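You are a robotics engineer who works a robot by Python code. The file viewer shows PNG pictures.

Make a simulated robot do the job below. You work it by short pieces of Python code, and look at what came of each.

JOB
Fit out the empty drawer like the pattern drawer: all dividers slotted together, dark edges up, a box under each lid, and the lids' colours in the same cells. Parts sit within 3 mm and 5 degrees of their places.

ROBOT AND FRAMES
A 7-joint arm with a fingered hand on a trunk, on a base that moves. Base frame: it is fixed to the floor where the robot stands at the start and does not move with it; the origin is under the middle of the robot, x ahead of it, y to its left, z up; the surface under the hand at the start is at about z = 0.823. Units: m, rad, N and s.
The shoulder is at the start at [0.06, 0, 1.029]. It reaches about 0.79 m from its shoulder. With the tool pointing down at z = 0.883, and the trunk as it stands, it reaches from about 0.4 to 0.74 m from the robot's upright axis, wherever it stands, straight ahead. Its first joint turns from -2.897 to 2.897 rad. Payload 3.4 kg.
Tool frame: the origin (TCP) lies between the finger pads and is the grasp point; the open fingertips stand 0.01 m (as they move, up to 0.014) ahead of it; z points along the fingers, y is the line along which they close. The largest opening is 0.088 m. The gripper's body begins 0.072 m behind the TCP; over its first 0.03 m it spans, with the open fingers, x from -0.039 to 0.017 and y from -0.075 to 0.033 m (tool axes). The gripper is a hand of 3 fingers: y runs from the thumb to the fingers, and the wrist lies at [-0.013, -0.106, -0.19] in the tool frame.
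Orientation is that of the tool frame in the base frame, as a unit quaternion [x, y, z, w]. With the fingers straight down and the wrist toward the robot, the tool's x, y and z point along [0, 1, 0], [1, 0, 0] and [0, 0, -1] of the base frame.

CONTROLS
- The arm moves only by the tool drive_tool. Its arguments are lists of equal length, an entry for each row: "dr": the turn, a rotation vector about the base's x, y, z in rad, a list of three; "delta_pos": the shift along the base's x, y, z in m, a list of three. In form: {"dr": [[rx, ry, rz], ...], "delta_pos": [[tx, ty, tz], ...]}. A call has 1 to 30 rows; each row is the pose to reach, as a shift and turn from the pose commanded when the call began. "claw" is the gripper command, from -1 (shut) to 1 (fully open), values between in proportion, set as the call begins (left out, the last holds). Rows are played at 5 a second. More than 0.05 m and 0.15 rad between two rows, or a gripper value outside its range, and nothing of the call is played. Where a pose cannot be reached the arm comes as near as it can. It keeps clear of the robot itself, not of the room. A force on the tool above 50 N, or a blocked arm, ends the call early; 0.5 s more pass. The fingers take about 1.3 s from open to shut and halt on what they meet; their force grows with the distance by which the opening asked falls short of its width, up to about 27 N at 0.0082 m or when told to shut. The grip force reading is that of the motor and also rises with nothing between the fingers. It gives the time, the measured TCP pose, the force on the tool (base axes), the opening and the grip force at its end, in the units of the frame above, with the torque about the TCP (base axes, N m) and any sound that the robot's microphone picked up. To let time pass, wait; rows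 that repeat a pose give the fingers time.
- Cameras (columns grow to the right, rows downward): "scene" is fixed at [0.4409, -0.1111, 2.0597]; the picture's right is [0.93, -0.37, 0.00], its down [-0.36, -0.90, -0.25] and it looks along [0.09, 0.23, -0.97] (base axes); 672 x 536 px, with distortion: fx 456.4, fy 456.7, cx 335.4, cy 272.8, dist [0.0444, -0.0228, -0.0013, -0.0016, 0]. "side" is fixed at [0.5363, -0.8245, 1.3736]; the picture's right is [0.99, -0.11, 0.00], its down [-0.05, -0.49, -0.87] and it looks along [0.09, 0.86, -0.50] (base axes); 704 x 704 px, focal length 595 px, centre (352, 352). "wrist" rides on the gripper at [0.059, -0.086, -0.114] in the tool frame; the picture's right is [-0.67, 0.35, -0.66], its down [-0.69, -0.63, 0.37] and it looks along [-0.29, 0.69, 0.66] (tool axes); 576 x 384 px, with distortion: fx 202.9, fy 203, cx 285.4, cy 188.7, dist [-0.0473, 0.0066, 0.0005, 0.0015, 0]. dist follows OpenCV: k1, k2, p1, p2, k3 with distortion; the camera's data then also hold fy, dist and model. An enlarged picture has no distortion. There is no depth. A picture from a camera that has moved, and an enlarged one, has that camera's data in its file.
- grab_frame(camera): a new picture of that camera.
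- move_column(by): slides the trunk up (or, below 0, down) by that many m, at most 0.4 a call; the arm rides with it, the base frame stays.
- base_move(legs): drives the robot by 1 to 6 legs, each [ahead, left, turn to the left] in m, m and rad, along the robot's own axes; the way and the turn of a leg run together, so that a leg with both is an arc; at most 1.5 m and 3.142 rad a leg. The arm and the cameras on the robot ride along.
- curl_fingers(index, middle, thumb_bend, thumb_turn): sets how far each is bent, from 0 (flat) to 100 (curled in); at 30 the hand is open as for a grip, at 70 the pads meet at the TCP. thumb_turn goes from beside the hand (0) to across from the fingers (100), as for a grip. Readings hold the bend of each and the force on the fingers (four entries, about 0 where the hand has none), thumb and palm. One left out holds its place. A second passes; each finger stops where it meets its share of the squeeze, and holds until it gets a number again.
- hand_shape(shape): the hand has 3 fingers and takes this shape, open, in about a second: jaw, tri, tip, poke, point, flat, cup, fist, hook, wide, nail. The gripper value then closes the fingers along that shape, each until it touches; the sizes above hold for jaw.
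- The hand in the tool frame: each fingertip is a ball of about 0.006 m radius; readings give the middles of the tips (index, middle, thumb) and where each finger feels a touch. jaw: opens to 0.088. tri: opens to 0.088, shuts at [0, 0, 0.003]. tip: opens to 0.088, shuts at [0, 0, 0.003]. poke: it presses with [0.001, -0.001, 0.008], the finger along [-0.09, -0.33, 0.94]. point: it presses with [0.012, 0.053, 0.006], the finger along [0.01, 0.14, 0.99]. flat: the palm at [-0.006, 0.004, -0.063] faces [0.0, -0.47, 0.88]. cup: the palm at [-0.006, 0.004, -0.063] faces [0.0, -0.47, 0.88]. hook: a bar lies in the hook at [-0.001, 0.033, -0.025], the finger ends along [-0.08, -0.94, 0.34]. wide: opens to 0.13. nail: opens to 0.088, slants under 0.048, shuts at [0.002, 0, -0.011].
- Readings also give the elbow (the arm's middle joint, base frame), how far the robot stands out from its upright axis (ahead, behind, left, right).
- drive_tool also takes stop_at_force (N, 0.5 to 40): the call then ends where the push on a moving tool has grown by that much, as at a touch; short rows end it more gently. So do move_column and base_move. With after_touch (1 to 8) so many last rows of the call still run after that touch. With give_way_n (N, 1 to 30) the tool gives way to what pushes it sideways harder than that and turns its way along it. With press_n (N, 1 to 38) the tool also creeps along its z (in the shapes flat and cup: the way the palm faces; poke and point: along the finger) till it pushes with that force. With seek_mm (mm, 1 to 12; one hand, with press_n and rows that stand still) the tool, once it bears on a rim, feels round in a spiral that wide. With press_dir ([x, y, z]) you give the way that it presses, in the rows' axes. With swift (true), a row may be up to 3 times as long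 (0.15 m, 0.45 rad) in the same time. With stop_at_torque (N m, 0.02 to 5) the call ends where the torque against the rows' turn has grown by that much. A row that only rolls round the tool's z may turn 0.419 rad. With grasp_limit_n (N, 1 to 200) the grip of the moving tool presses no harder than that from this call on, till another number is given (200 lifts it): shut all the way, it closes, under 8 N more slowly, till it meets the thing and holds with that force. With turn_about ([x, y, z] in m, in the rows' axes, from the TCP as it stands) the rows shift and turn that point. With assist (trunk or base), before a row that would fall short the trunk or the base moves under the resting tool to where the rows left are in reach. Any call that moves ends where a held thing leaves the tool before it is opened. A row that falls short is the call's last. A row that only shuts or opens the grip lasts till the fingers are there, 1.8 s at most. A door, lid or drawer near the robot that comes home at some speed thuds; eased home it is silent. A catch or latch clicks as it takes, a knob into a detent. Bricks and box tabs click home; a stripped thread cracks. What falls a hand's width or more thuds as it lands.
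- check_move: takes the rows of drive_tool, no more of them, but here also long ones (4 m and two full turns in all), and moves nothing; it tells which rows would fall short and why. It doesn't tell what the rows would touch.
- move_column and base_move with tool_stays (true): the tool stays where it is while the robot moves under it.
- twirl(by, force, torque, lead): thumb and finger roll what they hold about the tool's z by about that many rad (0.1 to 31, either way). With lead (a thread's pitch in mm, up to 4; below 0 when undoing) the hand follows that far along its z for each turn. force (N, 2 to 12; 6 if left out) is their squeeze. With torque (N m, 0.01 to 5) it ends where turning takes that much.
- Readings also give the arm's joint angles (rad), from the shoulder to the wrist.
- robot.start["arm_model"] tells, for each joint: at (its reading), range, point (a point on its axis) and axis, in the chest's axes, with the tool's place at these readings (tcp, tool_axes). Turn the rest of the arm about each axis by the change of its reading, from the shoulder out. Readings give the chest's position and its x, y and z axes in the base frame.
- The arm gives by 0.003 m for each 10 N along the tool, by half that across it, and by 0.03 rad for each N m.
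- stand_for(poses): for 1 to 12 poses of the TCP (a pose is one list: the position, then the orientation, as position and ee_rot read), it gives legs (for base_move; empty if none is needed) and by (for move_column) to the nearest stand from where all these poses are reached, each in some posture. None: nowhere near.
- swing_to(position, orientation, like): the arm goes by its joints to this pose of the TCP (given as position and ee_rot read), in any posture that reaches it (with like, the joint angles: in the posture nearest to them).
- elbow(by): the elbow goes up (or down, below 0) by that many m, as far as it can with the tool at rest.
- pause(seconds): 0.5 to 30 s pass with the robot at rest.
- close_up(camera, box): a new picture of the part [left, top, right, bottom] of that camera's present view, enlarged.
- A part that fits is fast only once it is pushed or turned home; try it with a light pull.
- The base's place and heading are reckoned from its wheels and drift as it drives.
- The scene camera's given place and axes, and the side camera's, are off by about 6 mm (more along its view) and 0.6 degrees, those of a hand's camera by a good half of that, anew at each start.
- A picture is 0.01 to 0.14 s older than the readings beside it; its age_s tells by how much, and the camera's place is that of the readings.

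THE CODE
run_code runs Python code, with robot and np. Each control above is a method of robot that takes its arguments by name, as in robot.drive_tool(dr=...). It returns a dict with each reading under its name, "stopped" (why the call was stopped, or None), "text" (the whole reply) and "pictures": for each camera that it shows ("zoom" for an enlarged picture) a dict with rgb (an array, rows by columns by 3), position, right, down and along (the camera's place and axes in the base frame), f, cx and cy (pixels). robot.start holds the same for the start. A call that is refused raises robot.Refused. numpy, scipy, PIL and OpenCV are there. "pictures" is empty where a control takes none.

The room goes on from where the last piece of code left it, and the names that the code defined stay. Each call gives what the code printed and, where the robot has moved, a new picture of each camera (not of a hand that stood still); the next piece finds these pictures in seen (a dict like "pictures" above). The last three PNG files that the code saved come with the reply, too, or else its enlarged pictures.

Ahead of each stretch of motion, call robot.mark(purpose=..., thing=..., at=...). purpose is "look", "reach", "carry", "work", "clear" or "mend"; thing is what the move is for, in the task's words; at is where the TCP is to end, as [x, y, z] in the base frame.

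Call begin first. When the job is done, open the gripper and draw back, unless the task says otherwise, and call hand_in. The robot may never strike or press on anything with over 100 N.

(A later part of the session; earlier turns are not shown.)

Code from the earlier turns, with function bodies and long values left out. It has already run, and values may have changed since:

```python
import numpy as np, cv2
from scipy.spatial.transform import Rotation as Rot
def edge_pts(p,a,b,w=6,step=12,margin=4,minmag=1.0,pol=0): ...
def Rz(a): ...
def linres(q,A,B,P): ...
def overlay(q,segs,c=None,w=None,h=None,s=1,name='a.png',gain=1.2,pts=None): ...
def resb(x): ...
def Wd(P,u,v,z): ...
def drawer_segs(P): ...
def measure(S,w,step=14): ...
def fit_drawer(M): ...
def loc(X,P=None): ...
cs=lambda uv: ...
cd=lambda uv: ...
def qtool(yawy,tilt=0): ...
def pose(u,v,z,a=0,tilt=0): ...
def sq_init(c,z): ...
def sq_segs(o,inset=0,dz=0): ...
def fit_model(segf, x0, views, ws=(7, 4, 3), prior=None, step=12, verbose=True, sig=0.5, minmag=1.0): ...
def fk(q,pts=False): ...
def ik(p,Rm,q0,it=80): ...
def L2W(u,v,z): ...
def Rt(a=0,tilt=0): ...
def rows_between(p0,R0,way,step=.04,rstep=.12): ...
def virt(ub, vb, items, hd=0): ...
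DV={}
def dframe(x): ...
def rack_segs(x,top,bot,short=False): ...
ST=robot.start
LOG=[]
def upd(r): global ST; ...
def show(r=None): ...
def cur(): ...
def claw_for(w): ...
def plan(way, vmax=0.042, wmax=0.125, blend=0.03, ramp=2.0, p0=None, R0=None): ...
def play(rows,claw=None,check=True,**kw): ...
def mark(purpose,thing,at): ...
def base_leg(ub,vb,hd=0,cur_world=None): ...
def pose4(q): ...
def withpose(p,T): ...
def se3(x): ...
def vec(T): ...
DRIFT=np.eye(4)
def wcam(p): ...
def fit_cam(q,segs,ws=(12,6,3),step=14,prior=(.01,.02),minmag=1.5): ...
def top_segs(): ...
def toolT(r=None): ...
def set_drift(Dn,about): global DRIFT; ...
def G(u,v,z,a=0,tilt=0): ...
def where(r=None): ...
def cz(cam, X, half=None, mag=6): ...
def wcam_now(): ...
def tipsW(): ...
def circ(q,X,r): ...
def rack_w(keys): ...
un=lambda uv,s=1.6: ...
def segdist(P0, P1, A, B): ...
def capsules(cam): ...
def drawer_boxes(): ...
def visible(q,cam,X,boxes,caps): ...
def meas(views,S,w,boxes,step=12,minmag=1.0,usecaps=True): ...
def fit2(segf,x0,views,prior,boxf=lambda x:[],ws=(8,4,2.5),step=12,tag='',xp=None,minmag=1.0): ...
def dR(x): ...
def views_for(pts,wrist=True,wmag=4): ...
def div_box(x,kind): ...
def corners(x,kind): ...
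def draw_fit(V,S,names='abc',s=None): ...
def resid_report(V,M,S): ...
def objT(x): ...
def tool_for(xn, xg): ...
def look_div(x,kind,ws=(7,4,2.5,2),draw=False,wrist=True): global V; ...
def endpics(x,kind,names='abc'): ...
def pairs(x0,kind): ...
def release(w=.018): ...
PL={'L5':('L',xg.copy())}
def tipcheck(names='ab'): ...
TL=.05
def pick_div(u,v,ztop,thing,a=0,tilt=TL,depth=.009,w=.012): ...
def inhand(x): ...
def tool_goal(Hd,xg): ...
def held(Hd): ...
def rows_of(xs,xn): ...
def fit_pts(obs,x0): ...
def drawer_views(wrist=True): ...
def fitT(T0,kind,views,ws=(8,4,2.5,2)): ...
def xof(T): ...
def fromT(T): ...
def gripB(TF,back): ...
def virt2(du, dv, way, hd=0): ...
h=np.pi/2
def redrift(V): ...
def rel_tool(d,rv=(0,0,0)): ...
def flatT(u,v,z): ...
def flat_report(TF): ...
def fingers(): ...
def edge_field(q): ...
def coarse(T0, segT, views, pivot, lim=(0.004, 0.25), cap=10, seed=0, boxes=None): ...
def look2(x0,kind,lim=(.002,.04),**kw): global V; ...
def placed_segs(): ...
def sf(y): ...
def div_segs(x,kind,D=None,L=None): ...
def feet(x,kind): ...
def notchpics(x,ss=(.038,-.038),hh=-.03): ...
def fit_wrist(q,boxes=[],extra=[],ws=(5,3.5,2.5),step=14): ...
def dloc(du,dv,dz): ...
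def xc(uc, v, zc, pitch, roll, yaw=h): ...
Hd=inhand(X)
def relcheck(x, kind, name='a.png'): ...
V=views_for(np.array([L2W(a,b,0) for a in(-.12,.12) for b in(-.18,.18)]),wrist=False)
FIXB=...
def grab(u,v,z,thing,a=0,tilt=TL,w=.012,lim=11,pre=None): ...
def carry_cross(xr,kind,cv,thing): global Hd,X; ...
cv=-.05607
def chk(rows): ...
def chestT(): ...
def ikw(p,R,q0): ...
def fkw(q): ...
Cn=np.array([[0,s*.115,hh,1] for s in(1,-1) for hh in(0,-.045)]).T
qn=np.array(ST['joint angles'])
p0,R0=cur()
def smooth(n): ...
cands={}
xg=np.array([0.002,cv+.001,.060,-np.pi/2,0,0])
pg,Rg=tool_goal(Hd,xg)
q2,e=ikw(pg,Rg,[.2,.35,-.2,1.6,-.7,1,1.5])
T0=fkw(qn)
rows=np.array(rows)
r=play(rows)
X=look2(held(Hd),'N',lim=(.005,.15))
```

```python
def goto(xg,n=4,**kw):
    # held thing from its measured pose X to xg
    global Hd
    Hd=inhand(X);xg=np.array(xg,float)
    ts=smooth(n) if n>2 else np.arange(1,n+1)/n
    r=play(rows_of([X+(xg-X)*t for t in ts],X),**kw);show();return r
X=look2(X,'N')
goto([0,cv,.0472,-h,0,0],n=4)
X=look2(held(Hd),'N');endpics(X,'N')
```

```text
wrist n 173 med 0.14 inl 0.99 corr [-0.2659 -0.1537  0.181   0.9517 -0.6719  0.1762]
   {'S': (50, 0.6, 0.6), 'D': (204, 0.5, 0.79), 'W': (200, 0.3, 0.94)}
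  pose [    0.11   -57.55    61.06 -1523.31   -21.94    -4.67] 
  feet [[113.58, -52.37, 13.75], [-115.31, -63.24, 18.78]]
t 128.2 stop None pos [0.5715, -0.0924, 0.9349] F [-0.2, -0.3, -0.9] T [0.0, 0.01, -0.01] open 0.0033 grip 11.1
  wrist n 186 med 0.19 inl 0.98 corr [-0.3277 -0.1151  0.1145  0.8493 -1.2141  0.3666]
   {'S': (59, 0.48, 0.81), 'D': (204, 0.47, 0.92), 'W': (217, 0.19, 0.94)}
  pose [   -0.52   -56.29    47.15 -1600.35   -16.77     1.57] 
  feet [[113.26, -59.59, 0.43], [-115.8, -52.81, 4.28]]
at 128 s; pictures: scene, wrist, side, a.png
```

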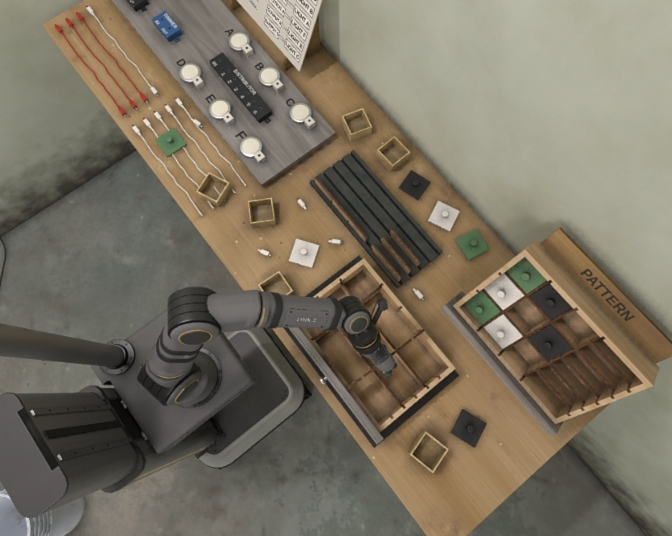

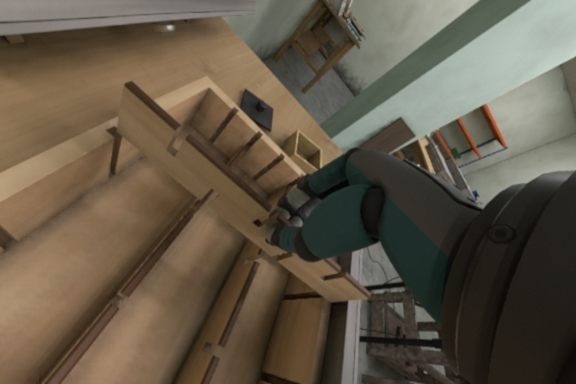

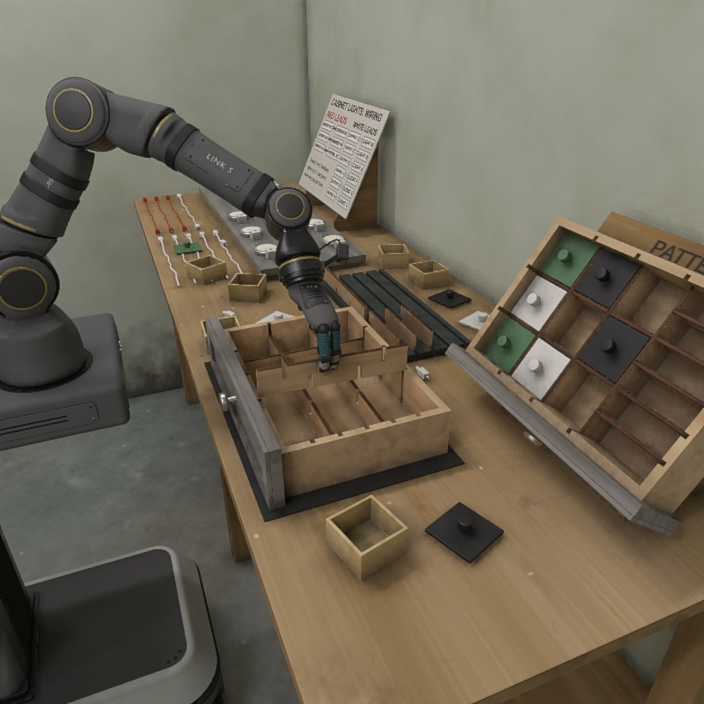

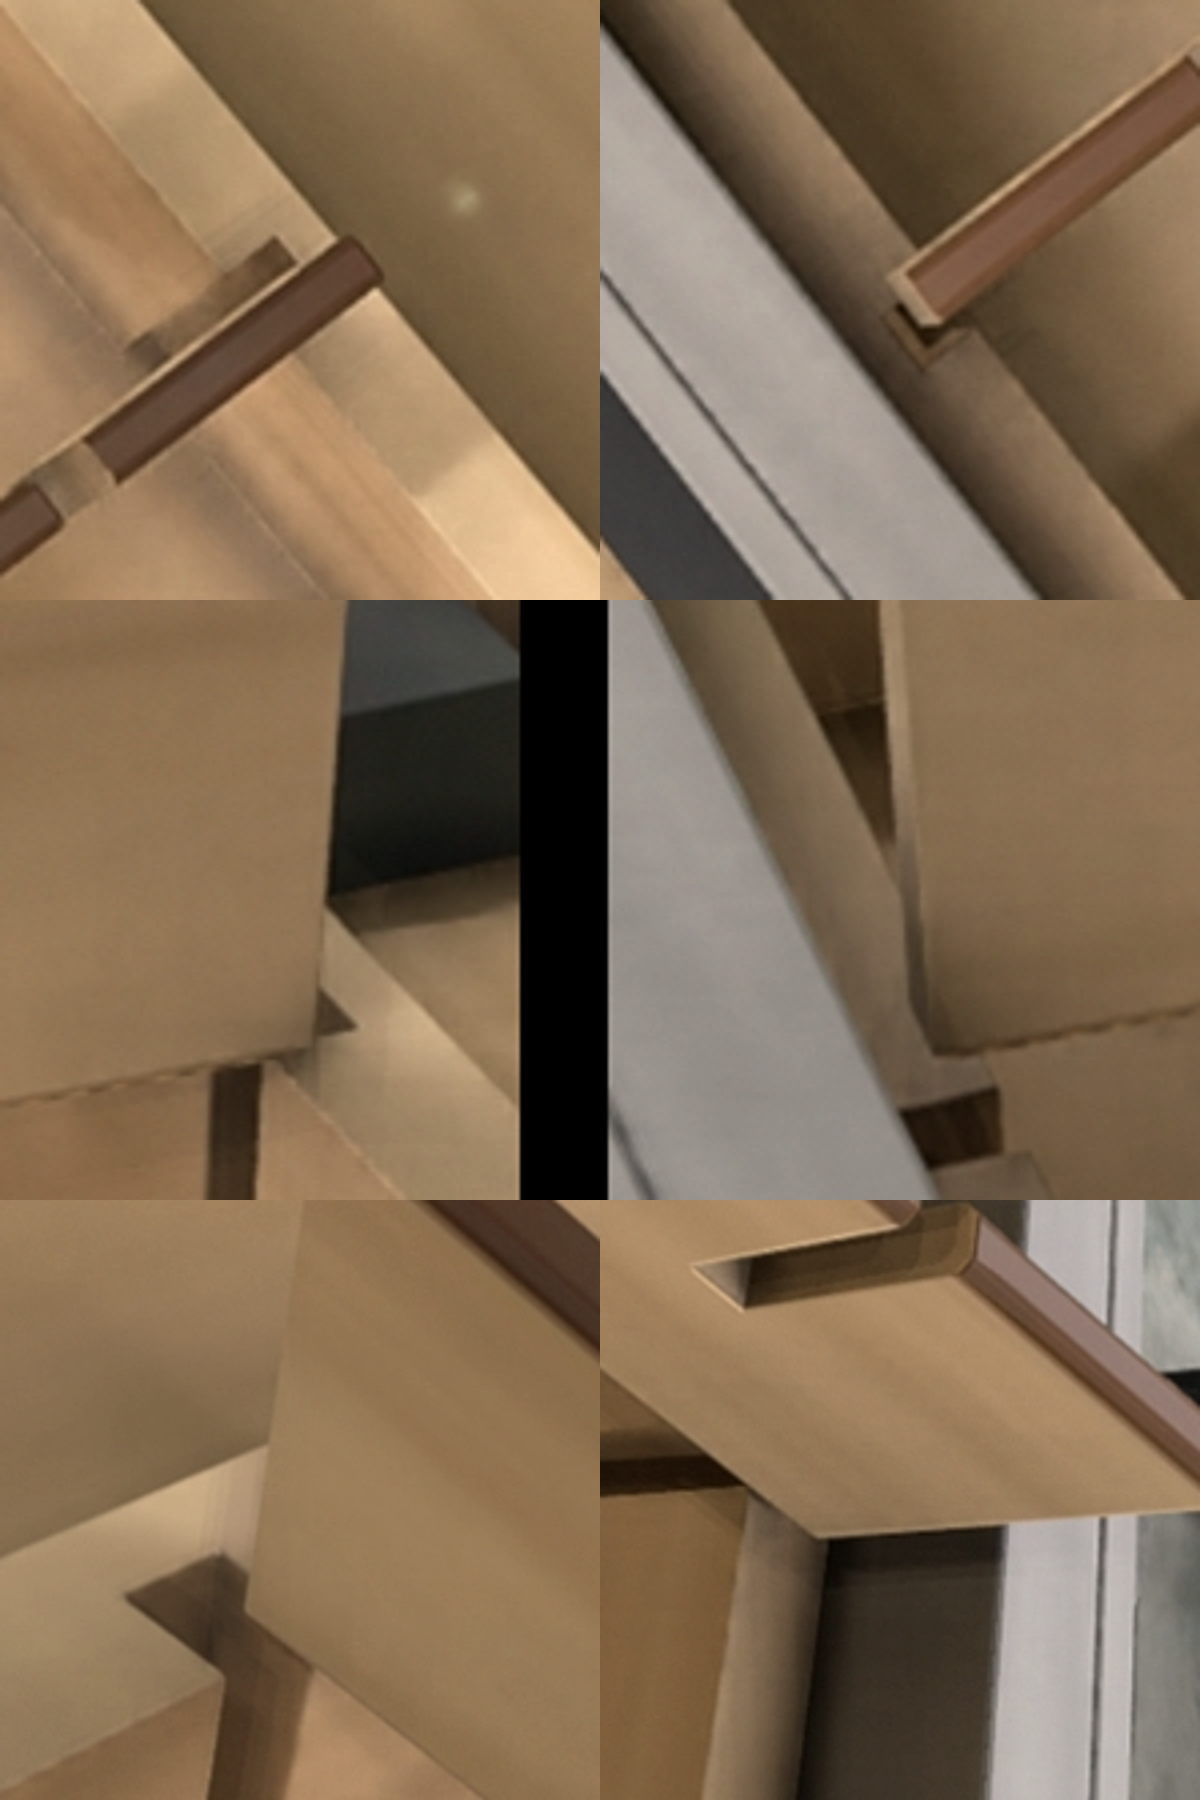

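```python
print(np.round(held(Hd)*1000,2));fingers();print(where())
X=look2(X,'N');fingers()
for r in LOG[-6:]: print(r['time_s'],r['fingertips'],r['finger forces'],r['opening'],r['bend'])
```

```text
[   -1.79   -54.42    47.03 -1573.13     1.8     -2.35]
  tips [[0.0045, 0.0075, 0.0026], [-0.0104, 0.0075, 0.0028], [0.0005, -0.0063, 0.0021]] touch [[0.0044, 0.0025, 0.0033], [-0.0099, 0.0039, 0.0036], [0.0004, -0.0018, 0.0013]] forces [5.8, 4.1, 0.0, 0.1, 9.7, 0.0] bend [70.0, 69.0, 69.0, 100.0]
(array([-0.0133, -0.0549,  0.0381]), array([-0.0134, -0.0492, -1.6171]))
  wrist n 185 med 0.17 inl 0.98 corr [ 0.1224  0.2771 -0.1722 -1.2993  0.7184 -0.3045]
   {'S': (59, 0.5, 0.81), 'D': (205, 0.49, 0.92), 'W': (219, 0.15, 0.93)}
  pose [   -0.53   -56.31    47.15 -1600.21   -16.66     1.86] 
  feet [[113.26, -59.58, 0.45], [-115.81, -52.84, 4.27]]
  tips [[0.0045, 0.0075, 0.0026], [-0.0104, 0.0075, 0.0028], [0.0005, -0.0063, 0.0021]] touch [[0.0044, 0.0025, 0.0033], [-0.0099, 0.0039, 0.0036], [0.0004, -0.0018, 0.0013]] forces [5.8, 4.1, 0.0, 0.1, 9.7, 0.0] bend [70.0, 69.0, 69.0, 100.0]
117.2 [[0.0048, 0.0123, 0.0031], [-0.0093, 0.0133, 0.0028], [0.0003, -0.0137, 0.0025]] [0.0, 0.1, 0.0, 0.0, 0.0, 0.0] 0.0137 [64.0, 64.0, 64.0, 100.0]
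118.3 [[0.0048, 0.0123, 0.0031], [-0.0093, 0.0133, 0.0028], [0.0003, -0.0137, 0.0025]] [0.1, 0.0, 0.0, 0.1, 0.0, 0.0] 0.0137 [64.0, 64.0, 64.0, 100.0]
119.7 [[0.0055, 0.0067, 0.0031], [-0.0082, 0.0077, 0.0033], [0.0003, -0.006, 0.0024]] [6.0, 4.4, 0.0, 0.0, 10.0, 0.0] 0.0031 [69.0, 69.0, 69.0, 100.0]
122.2 [[0.0048, 0.0071, 0.0027], [-0.0098, 0.0075, 0.0029], [0.0003, -0.006, 0.0024]] [6.2, 3.6, 0.0, 0.0, 9.8, 0.1] 0.002 [69.0, 69.0, 70.0, 100.0]
127.0 [[0.005, 0.0057, 0.003], [-0.0104, 0.0075, 0.0028], [-0.001, -0.0071, 0.0021]] [5.7, 3.8, 0.0, 0.0, 9.6, 0.0] 0.0038 [70.0, 69.0, 69.0, 100.0]
128.2 [[0.0045, 0.0075, 0.0026], [-0.0104, 0.0075, 0.0028], [0.0005, -0.0063, 0.0021]] [5.8, 4.1, 0.0, 0.1, 9.7, 0.0] 0.0033 [70.0, 69.0, 69.0, 100.0]
at 128 s; pictures: 1143_zoom.png, 1144_zoom.png, 1145_zoom.png
```

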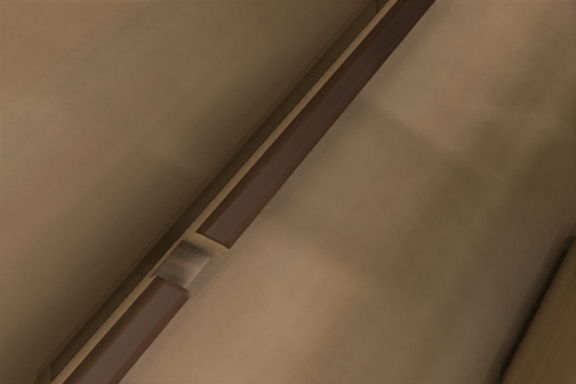

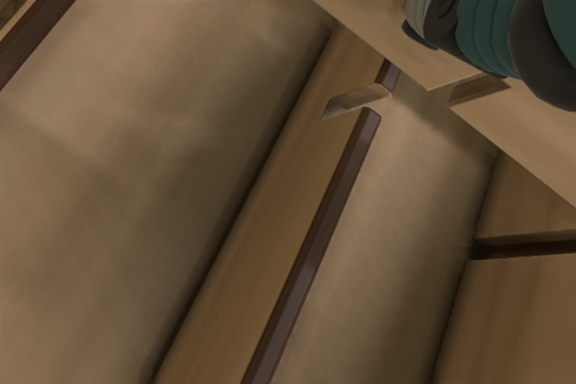

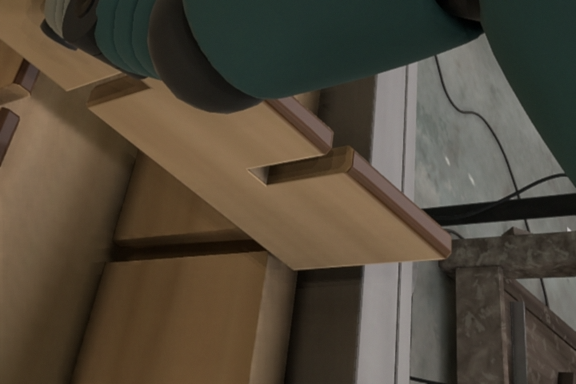

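```python
Hd=inhand(X);p=X[4]
xs=[[0,cv,.0478,X[3]+.015,p,X[5]],[.0004,cv,.0478,-h,p,X[5]],[.0004,cv,.0474,-h,p,X[5]],[.0004,cv,.0460,-h,p,X[5]],[.0004,cv,.0446,-h,p,X[5]]]
r=play(rows_of(np.array(xs),X));show();fingers()
X=look2(held(Hd),'N');endpics(X,'N')
```

```text
t 129.4 stop None pos [0.5745, -0.0925, 0.9332] F [-0.2, -0.7, -0.8] T [-0.03, 0.02, -0.06] open 0.0033 grip 11.6
  tips [[0.0045, 0.0075, 0.0026], [-0.0104, 0.0075, 0.0028], [0.0005, -0.0063, 0.0021]] touch [[0.0048, 0.0026, 0.0032], [-0.0103, 0.0042, 0.0028], [-0.0009, -0.0022, 0.0024]] forces [5.8, 4.0, 0.1, 0.0, 9.7, 0.0] bend [70.0, 69.0, 69.0, 100.0]
  wrist n 178 med 0.18 inl 0.99 corr [-0.0801 -0.1625  0.1838  1.1341 -0.3045  0.0822]
   {'S': (58, 0.28, 0.98), 'D': (219, 0.54, 0.75), 'W': (213, 0.14, 0.91)}
  pose [    0.6    -55.99    44.84 -1574.43   -18.94     0.44] 
  feet [[114.33, -56.39, -2.12], [-114.83, -55.55, 2.22]]
at 129 s; pictures: scene, wrist, side, a.png
```

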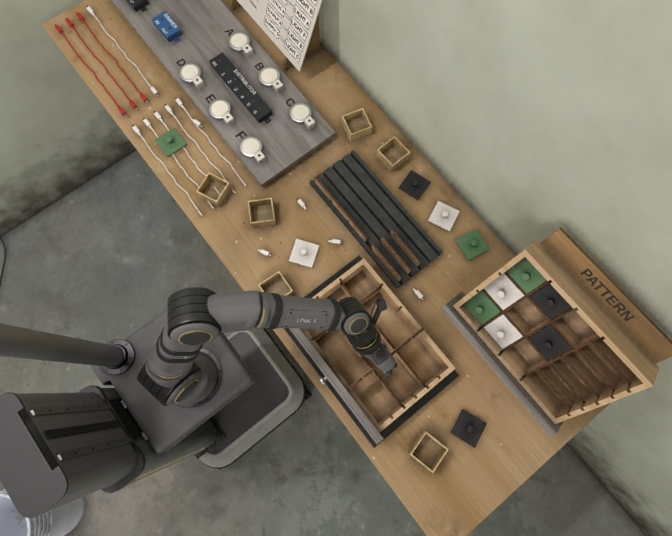

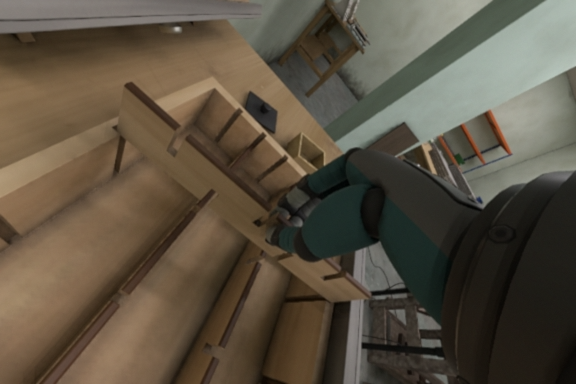

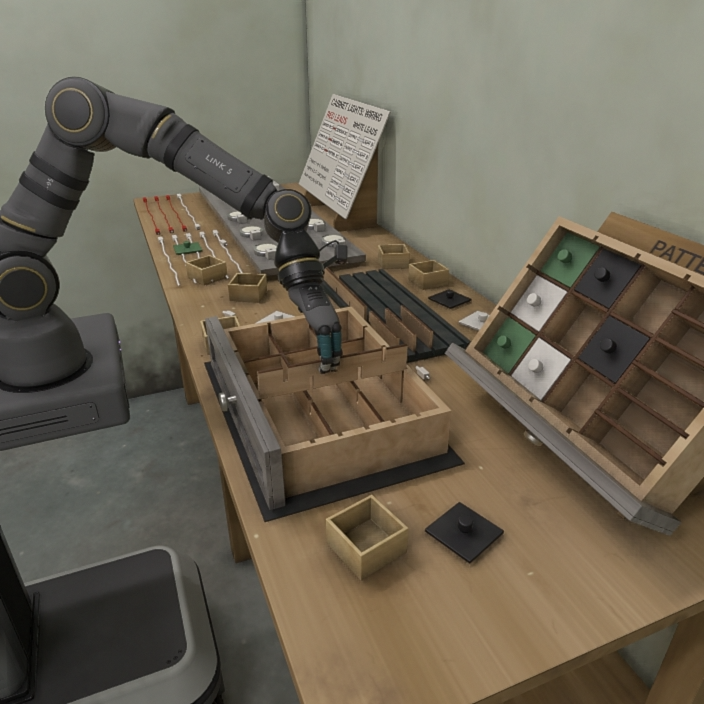

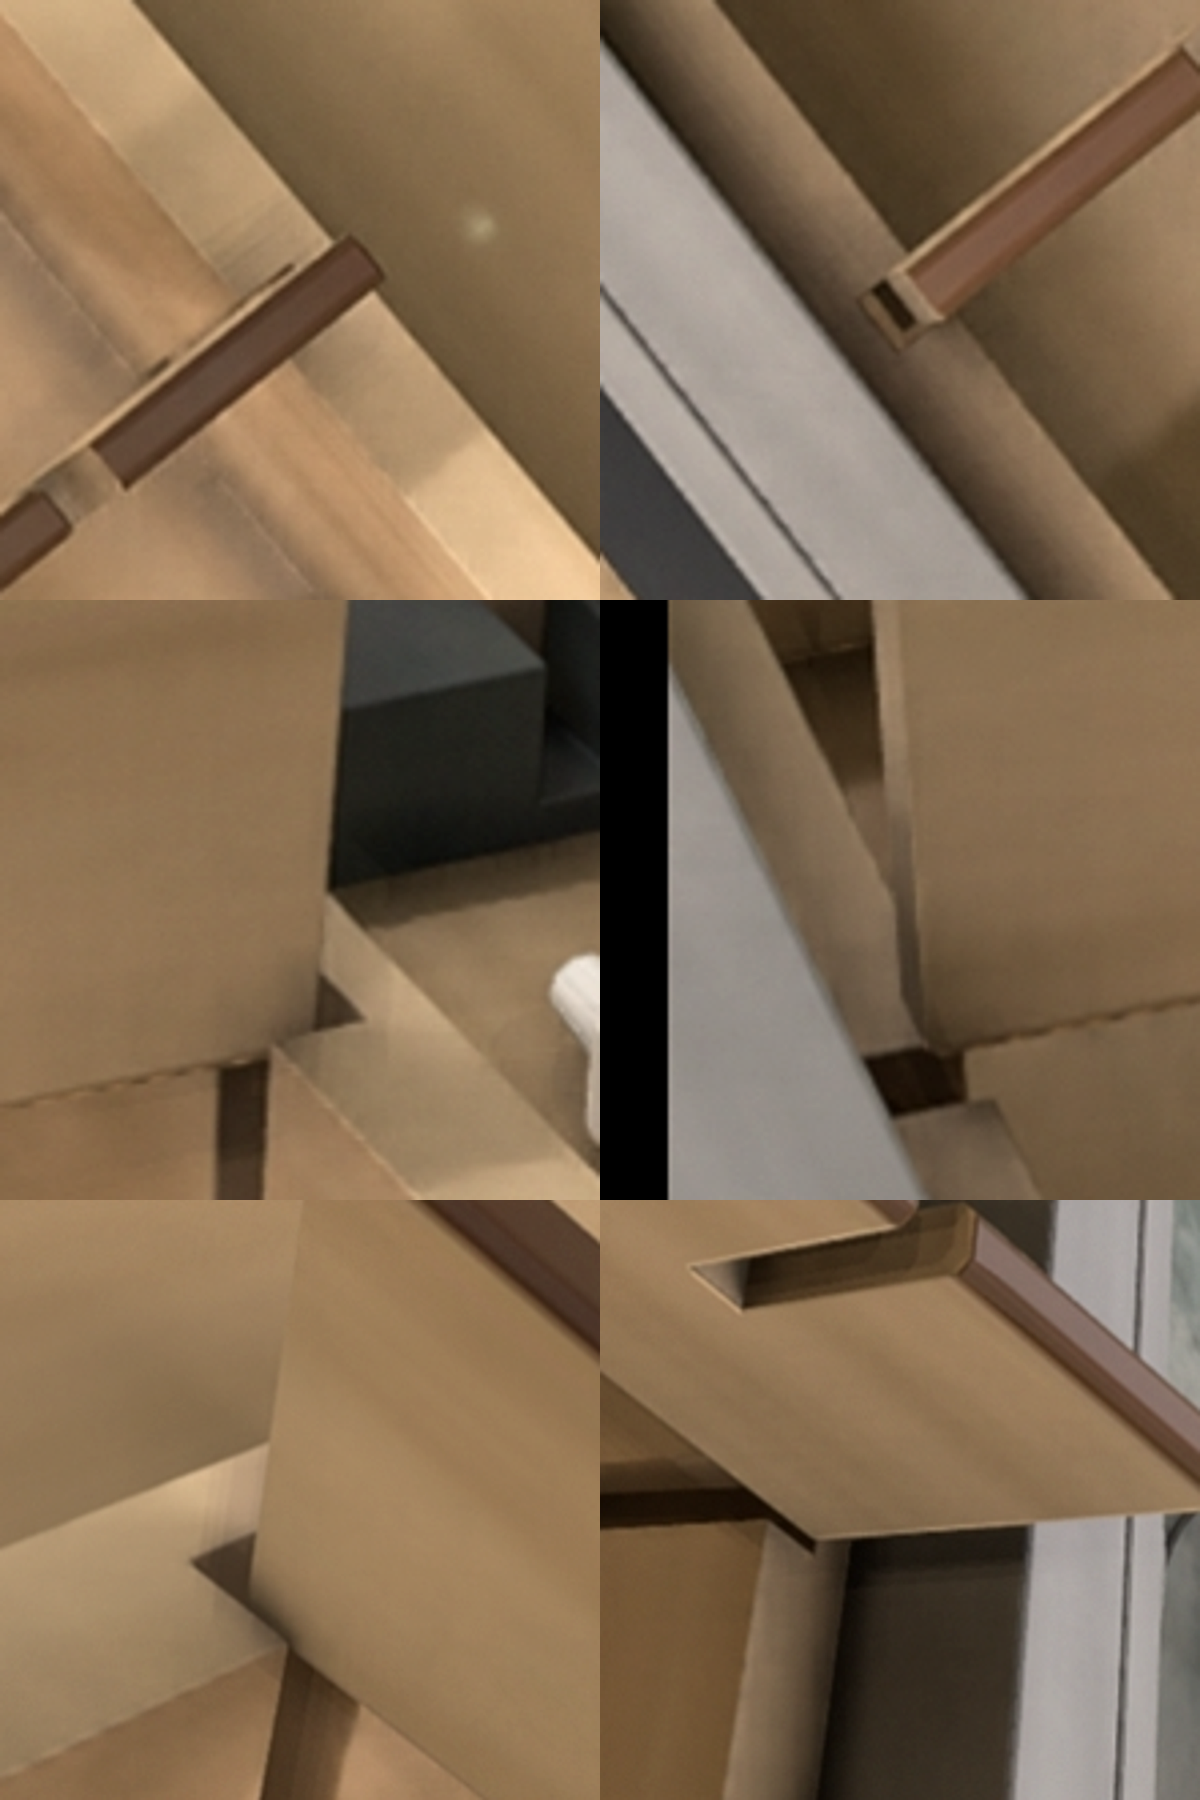

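```python
Hd=inhand(X)
xs=[[.0004,cv-.0001,.0425,X[3]+.002,X[4],X[5]],[.0003,cv-.0001,.0395,X[3]+.003,-.012,X[5]],[.0002,cv,.036,X[3]+.003,-.004,X[5]]]
r=play(rows_of(np.array(xs),X));show();fingers()
X=look2(held(Hd),'N')
if abs(X[4])<.03 and feet(X,'N')[:,2].max()<-4:
    goto([0,cv,.0042,X[3],0,0],n=6);fingers()
    X=look2(held(Hd),'N')
notchpics(X)
```

```text
t 130.3 stop None pos [0.5746, -0.0934, 0.9231] F [-0.1, 0.7, 0.1] T [-0.02, 0.03, 0.02] open 0.0033 grip 11.0
  tips [[0.0045, 0.0075, 0.0026], [-0.0104, 0.0075, 0.0028], [0.0005, -0.0063, 0.0021]] touch [[0.0051, 0.0031, 0.0035], [-0.0101, 0.0043, 0.0025], [0.0, -0.0022, 0.0026]] forces [5.8, 3.9, 0.0, 0.0, 9.7, 0.0] bend [70.0, 69.0, 69.0, 100.0]
  wrist n 175 med 0.18 inl 0.99 corr [ 0.1873 -0.3849  0.2361  1.6091  1.6439  0.4085]
   {'S': (58, 0.81, 0.74), 'D': (203, 0.61, 0.83), 'W': (211, 0.12, 0.93)}
  pose [    0.33   -56.74    35.66 -1570.64    -9.53     3.47] 
  feet [[114.5, -56.56, -10.23], [-114.69, -56.6, -8.05]]
t 132.0 stop None pos [0.5742, -0.093, 0.8916] F [-0.7, 0.3, 0.3] T [0.0, 0.05, -0.01] open 0.0033 grip 11.4
  tips [[0.0049, 0.0052, 0.0031], [-0.0104, 0.0075, 0.0028], [0.0005, -0.0063, 0.0021]] touch [[0.0039, 0.0033, 0.0025], [-0.01, 0.0045, 0.0032], [0.0001, -0.0034, 0.0026]] forces [6.4, 3.6, 0.1, 0.0, 10.0, 0.0] bend [70.0, 69.0, 69.0, 100.0]
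  wrist n 205 med 0.15 inl 0.97 corr [ 0.35    0.0788 -0.1509 -0.7242  1.3142 -0.6992]
   {'S': (54, 0.53, 0.91), 'D': (169, 0.49, 0.91), 'W': (197, 0.17, 0.95)}
  pose [    0.03   -56.37     4.22 -1571.61     7.4     -2.48] 
  feet [[114.95, -56.57, -39.73], [-114.24, -56.38, -41.43]]
at 132 s; pictures: scene, wrist, side, a.png
```

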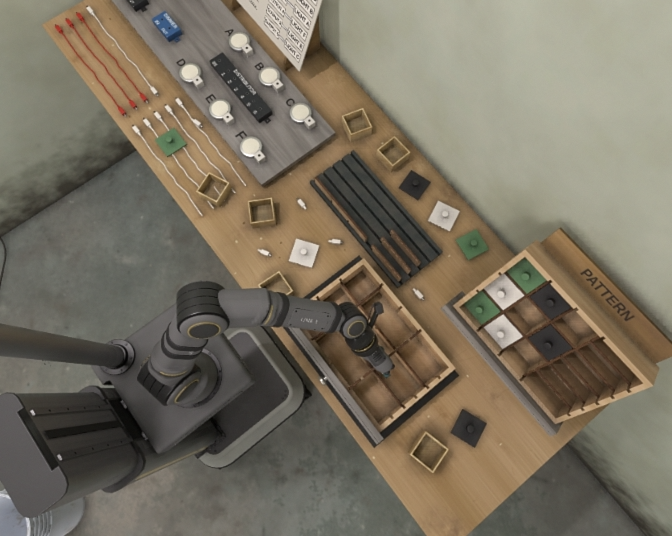

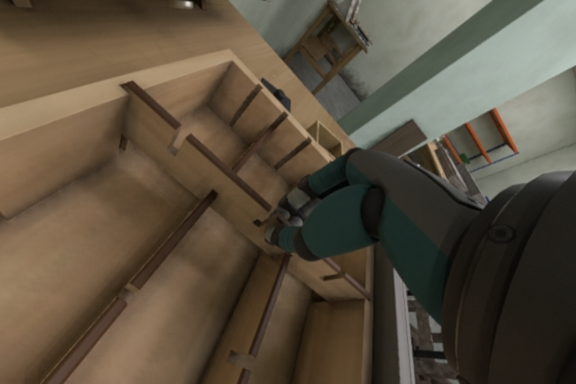

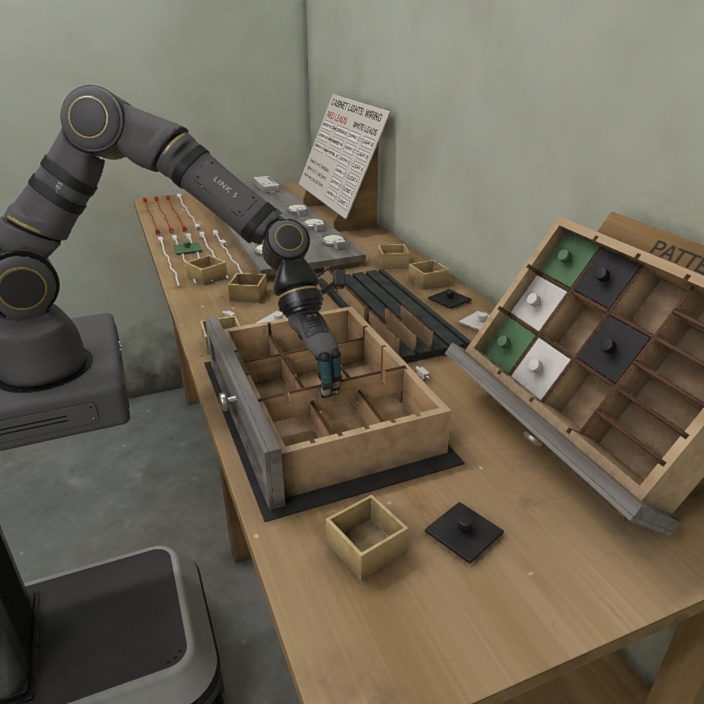

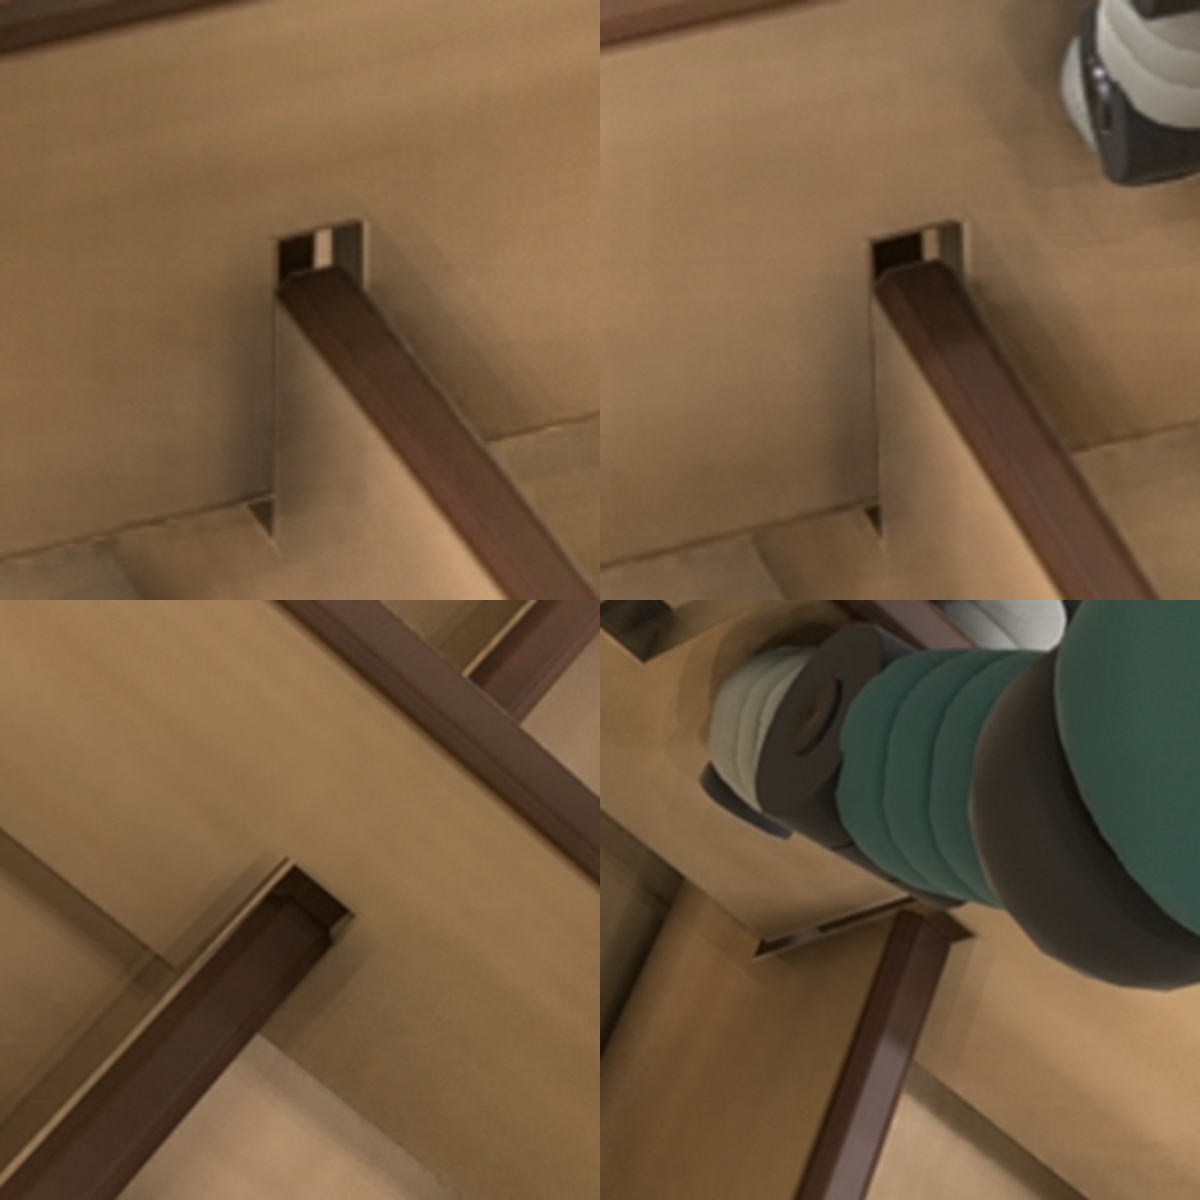

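```python
Hd=inhand(X)
rows=[dloc(-.0004,.0006,-.001),dloc(-.0004,.0007,-.0025),dloc(-.0004,.0007,-.004),dloc(-.0004,.0007,-.006),dloc(-.0004,.0007,-.008)]
r=play(rows,stop_at_force=4);show();fingers()
X=look2(held(Hd),'N',lim=(.003,.06));notchpics(X)
```

```text
t 133.4 stop None pos [0.5725, -0.0926, 0.8849] F [1.6, -0.4, 0.2] T [-0.02, 0.02, 0.01] open 0.003 grip 11.0
  tips [[0.0048, 0.007, 0.0028], [-0.0104, 0.0075, 0.0028], [0.0001, -0.0064, 0.0021]] touch [[0.0041, 0.0036, 0.0022], [-0.0109, 0.0045, 0.0034], [0.0005, -0.0026, 0.0014]] forces [6.7, 4.1, 0.0, 0.0, 9.9, 0.0] bend [70.0, 69.0, 69.0, 100.0]
  wrist n 216 med 0.11 inl 0.93 corr [ 0.3033  0.2178 -0.2951 -1.5563  0.2201 -1.3012]
   {'S': (52, 0.23, 0.98), 'D': (162, 0.48, 0.94), 'W': (183, 0.14, 0.96)}
  pose [    0.     -55.64    -3.4  -1570.14   -10.25    -2.79] 
  feet [[114.14, -55.69, -49.37], [-115.05, -55.84, -47.02]]
at 133 s; pictures: scene, wrist, side, a.png
```

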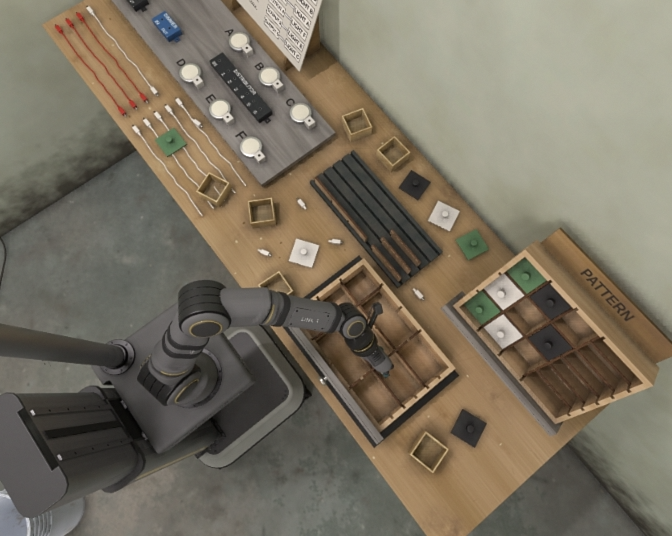

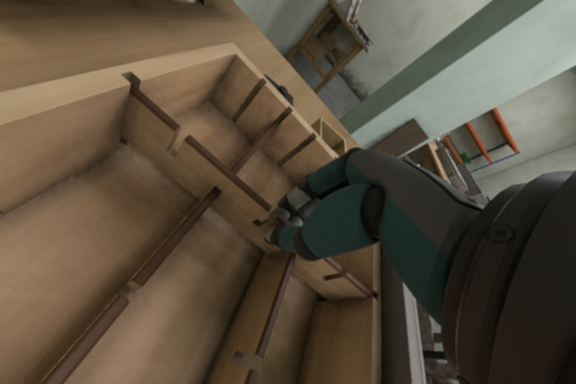

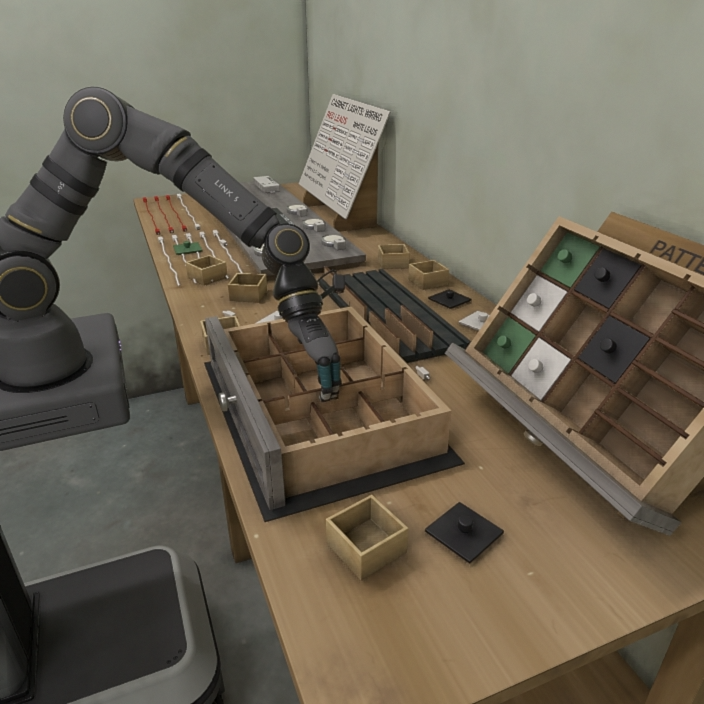

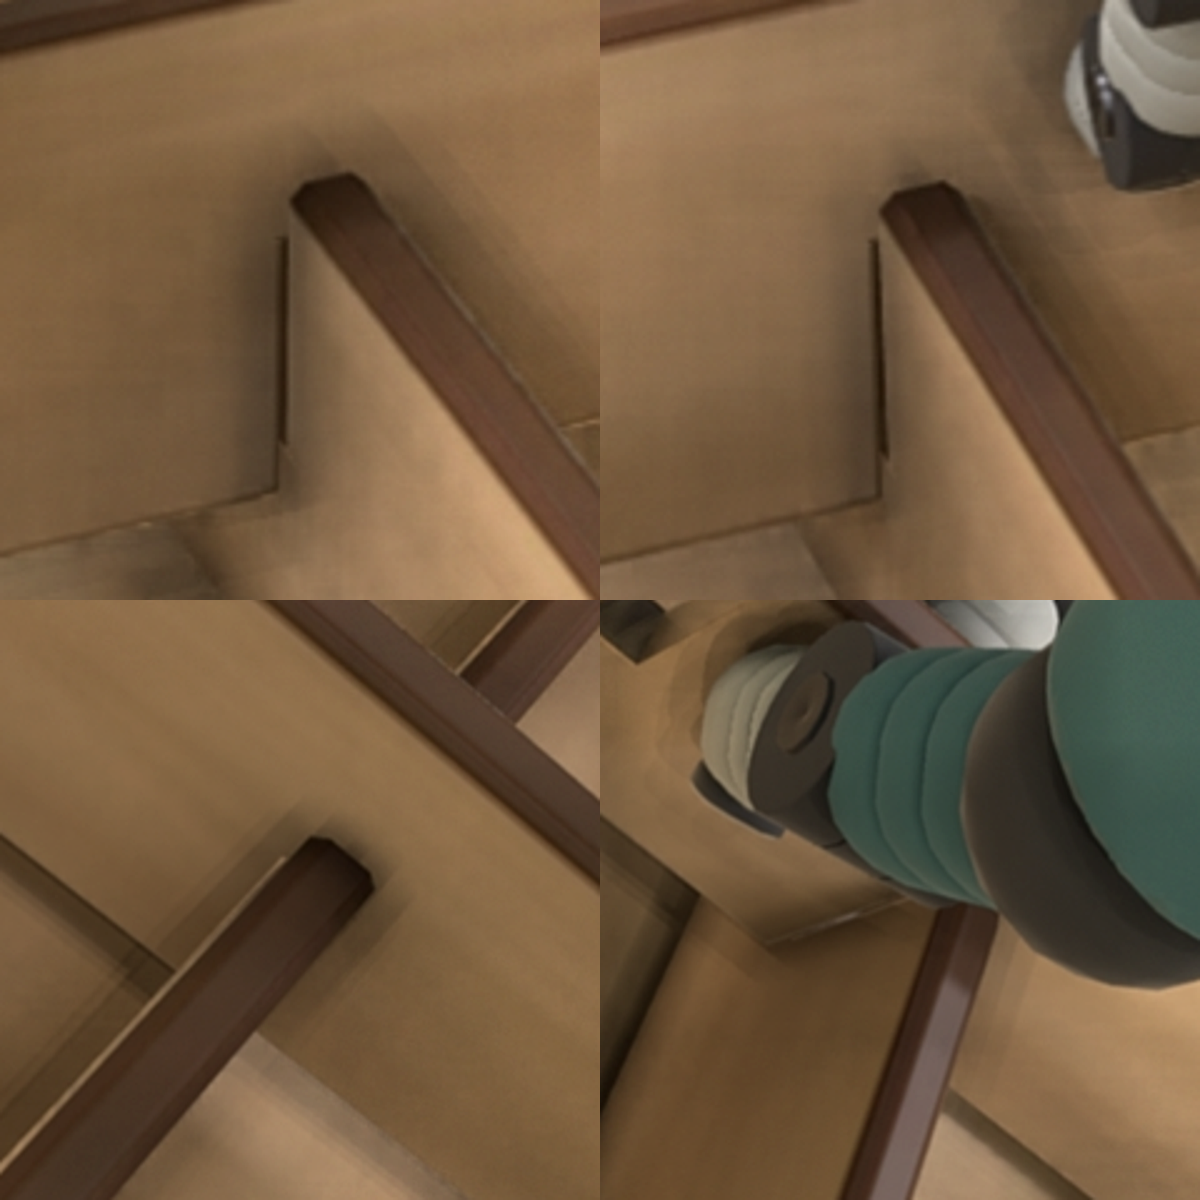

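```python
Hd=inhand(X)
r=play([dloc(.0004,0,-.003),dloc(.0006,0,-.008),dloc(.0006,0,-.013),dloc(.0006,0,-.0168),dloc(.0006,0,-.0188)],stop_at_force=6);show();fingers()
X=look2(held(Hd),'N',lim=(.003,.04));notchpics(X,hh=-.012)
```

```text
t 134.7 stop None pos [0.5741, -0.0915, 0.8673] F [0.6, -1.6, 3.6] T [-0.03, 0.01, 0.02] open 0.0029 grip 10.8
  tips [[0.0048, 0.007, 0.0028], [-0.0087, 0.0072, 0.0043], [0.0001, -0.0064, 0.0021]] touch [[0.0044, 0.0038, 0.0014], [-0.0085, 0.0044, 0.0024], [0.0, -0.0027, 0.0017]] forces [7.1, 4.6, 0.0, 0.0, 10.2, 0.0] bend [70.0, 69.0, 69.0, 100.0]
  wrist n 216 med 0.12 inl 0.95 corr [-0.5281 -0.4089  0.7862  3.4053  1.5552  3.3331]
   {'S': (42, 0.3, 0.88), 'D': (132, 0.64, 0.8), 'W': (173, 0.22, 0.95)}
  pose [    0.39   -55.84   -20.61 -1570.41    -0.62    -5.98] 
  feet [[114.97, -56.06, -65.48], [-114.23, -56.15, -65.34]]
at 135 s; pictures: scene, wrist, side, a.png
```

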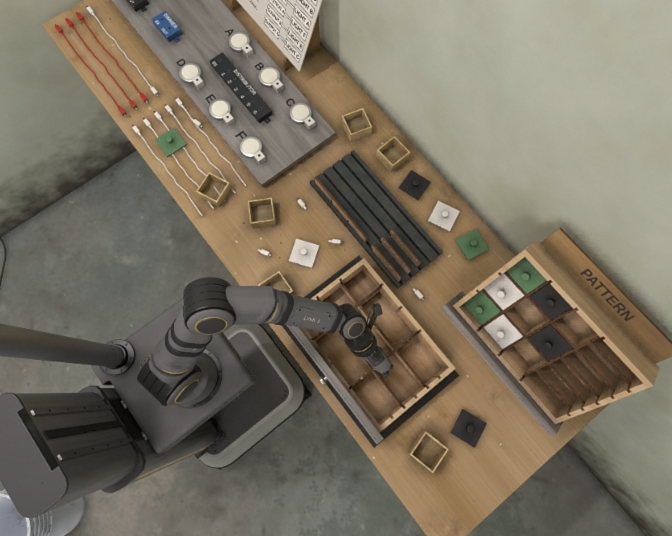

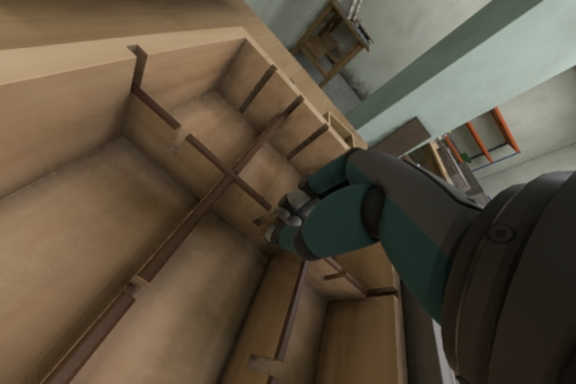

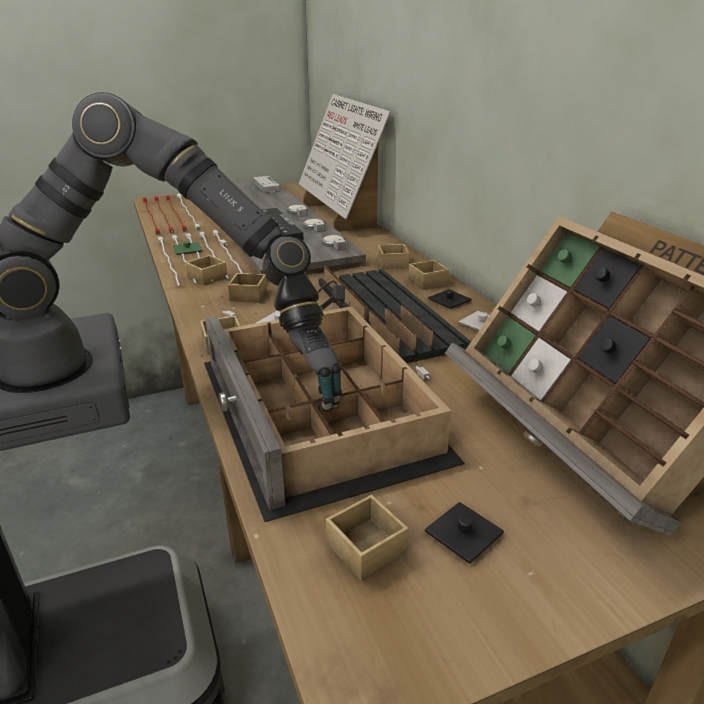

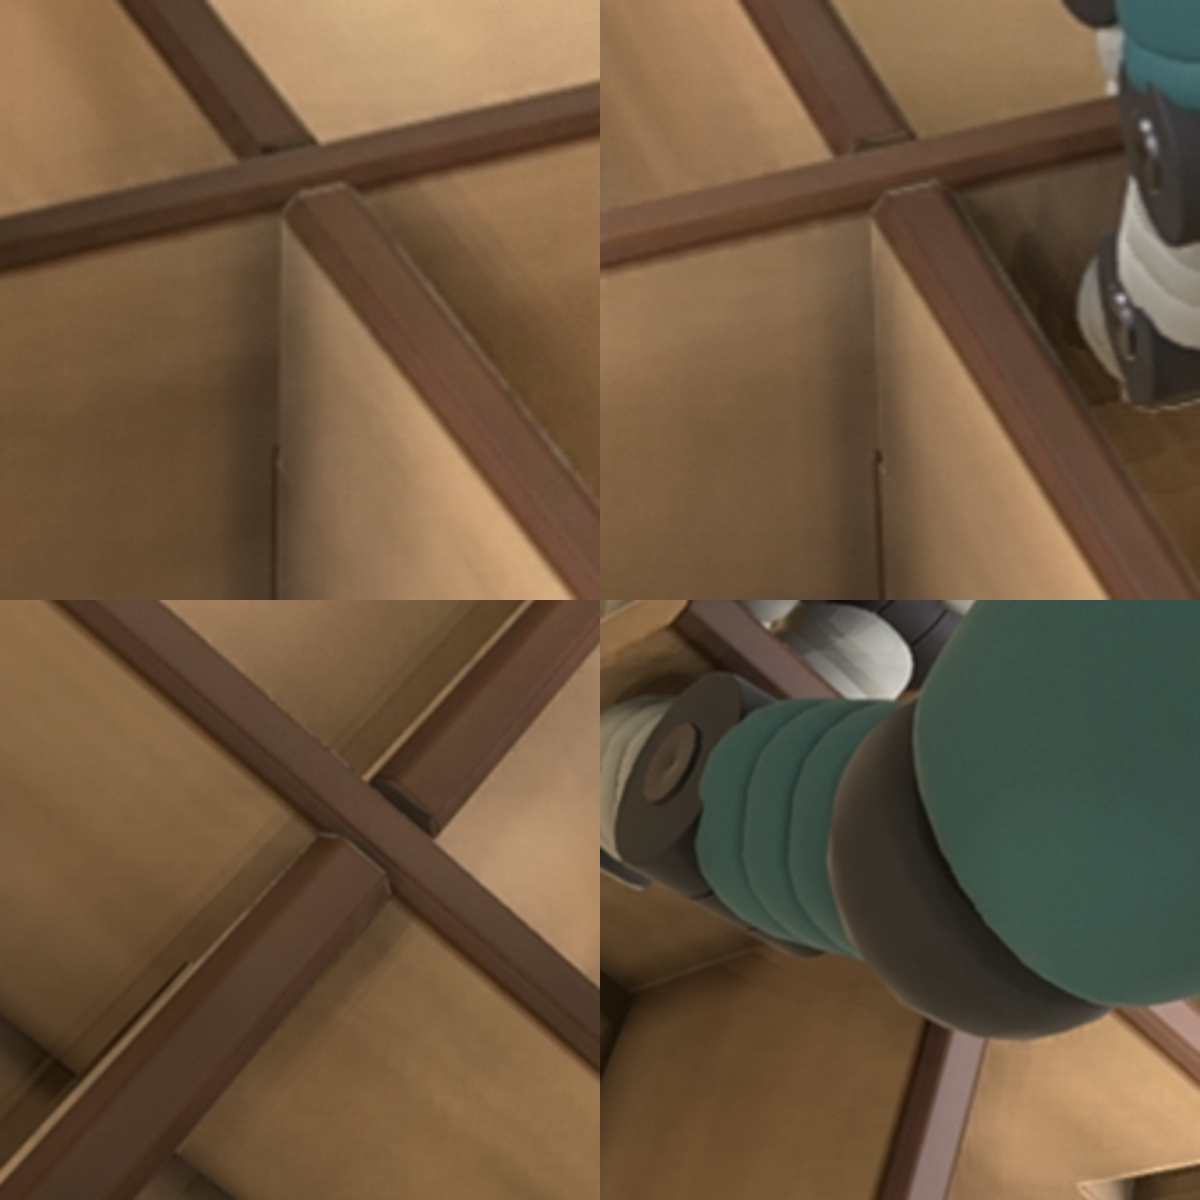

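```python
PL['C2']=('N',X.copy());FIXB+=div_box(X,'N')
def leave_to(uu,vv,zt,thing,prev,a0,w=.014,zup=.022,a1=0):
    u,v,z=where()[0];p0,R0=cur()
    mark('clear',prev,G(u,v,.03)[0])
    release(w);show()
    mark('reach',thing,G(uu,vv,zt-.009)[0])
    way=[(p0+[0,0,zup-z],R0),G((u+uu)/2,(v+vv)/2,.05,(a0+a1)/2,TL),G(uu,vv,zt+.03,a1,TL),G(uu,vv,zt+.012,a1,TL)]
    rows=plan(way,blend=[.02,.08,.02],vmax=.04,wmax=.14,ramp=2.5);print(len(rows))
    r=play(rows);show();print(where(),ST['joint angles'])
uu,vv,zt=DV['C1'][:3]
leave_to(uu-.001,vv+.0025,zt,'cross divider','notched cross divider',-h)
xr=np.r_[DV['C1'][:4],0,0];y=relcheck(xr,'C')
```

```text
t 136.7 stop None pos [0.5738, -0.0911, 0.867] F [-0.2, 0.0, 0.2] T [-0.01, 0.03, -0.02] open 0.0133 grip 0.0
16
t 140.4 stop None pos [0.6367, 0.3416, 0.8796] F [-0.5, 0.4, -0.5] T [0.01, 0.02, 0.01] open 0.0147 grip 0.0
(array([ 0.1705,  0.3436, -0.0172]), array([-0.0016, -0.0512, -0.0022])) [-0.279, 0.719, -0.037, 1.421, -0.429, 0.353, 0.618]
   {'W': (119, 0.09, 0.97)}
  seen - known mm [ 8.71  8.08 -5.17 -5.59 -4.3  53.2 ]
at 140 s; pictures: scene, wrist, side, a.png
```

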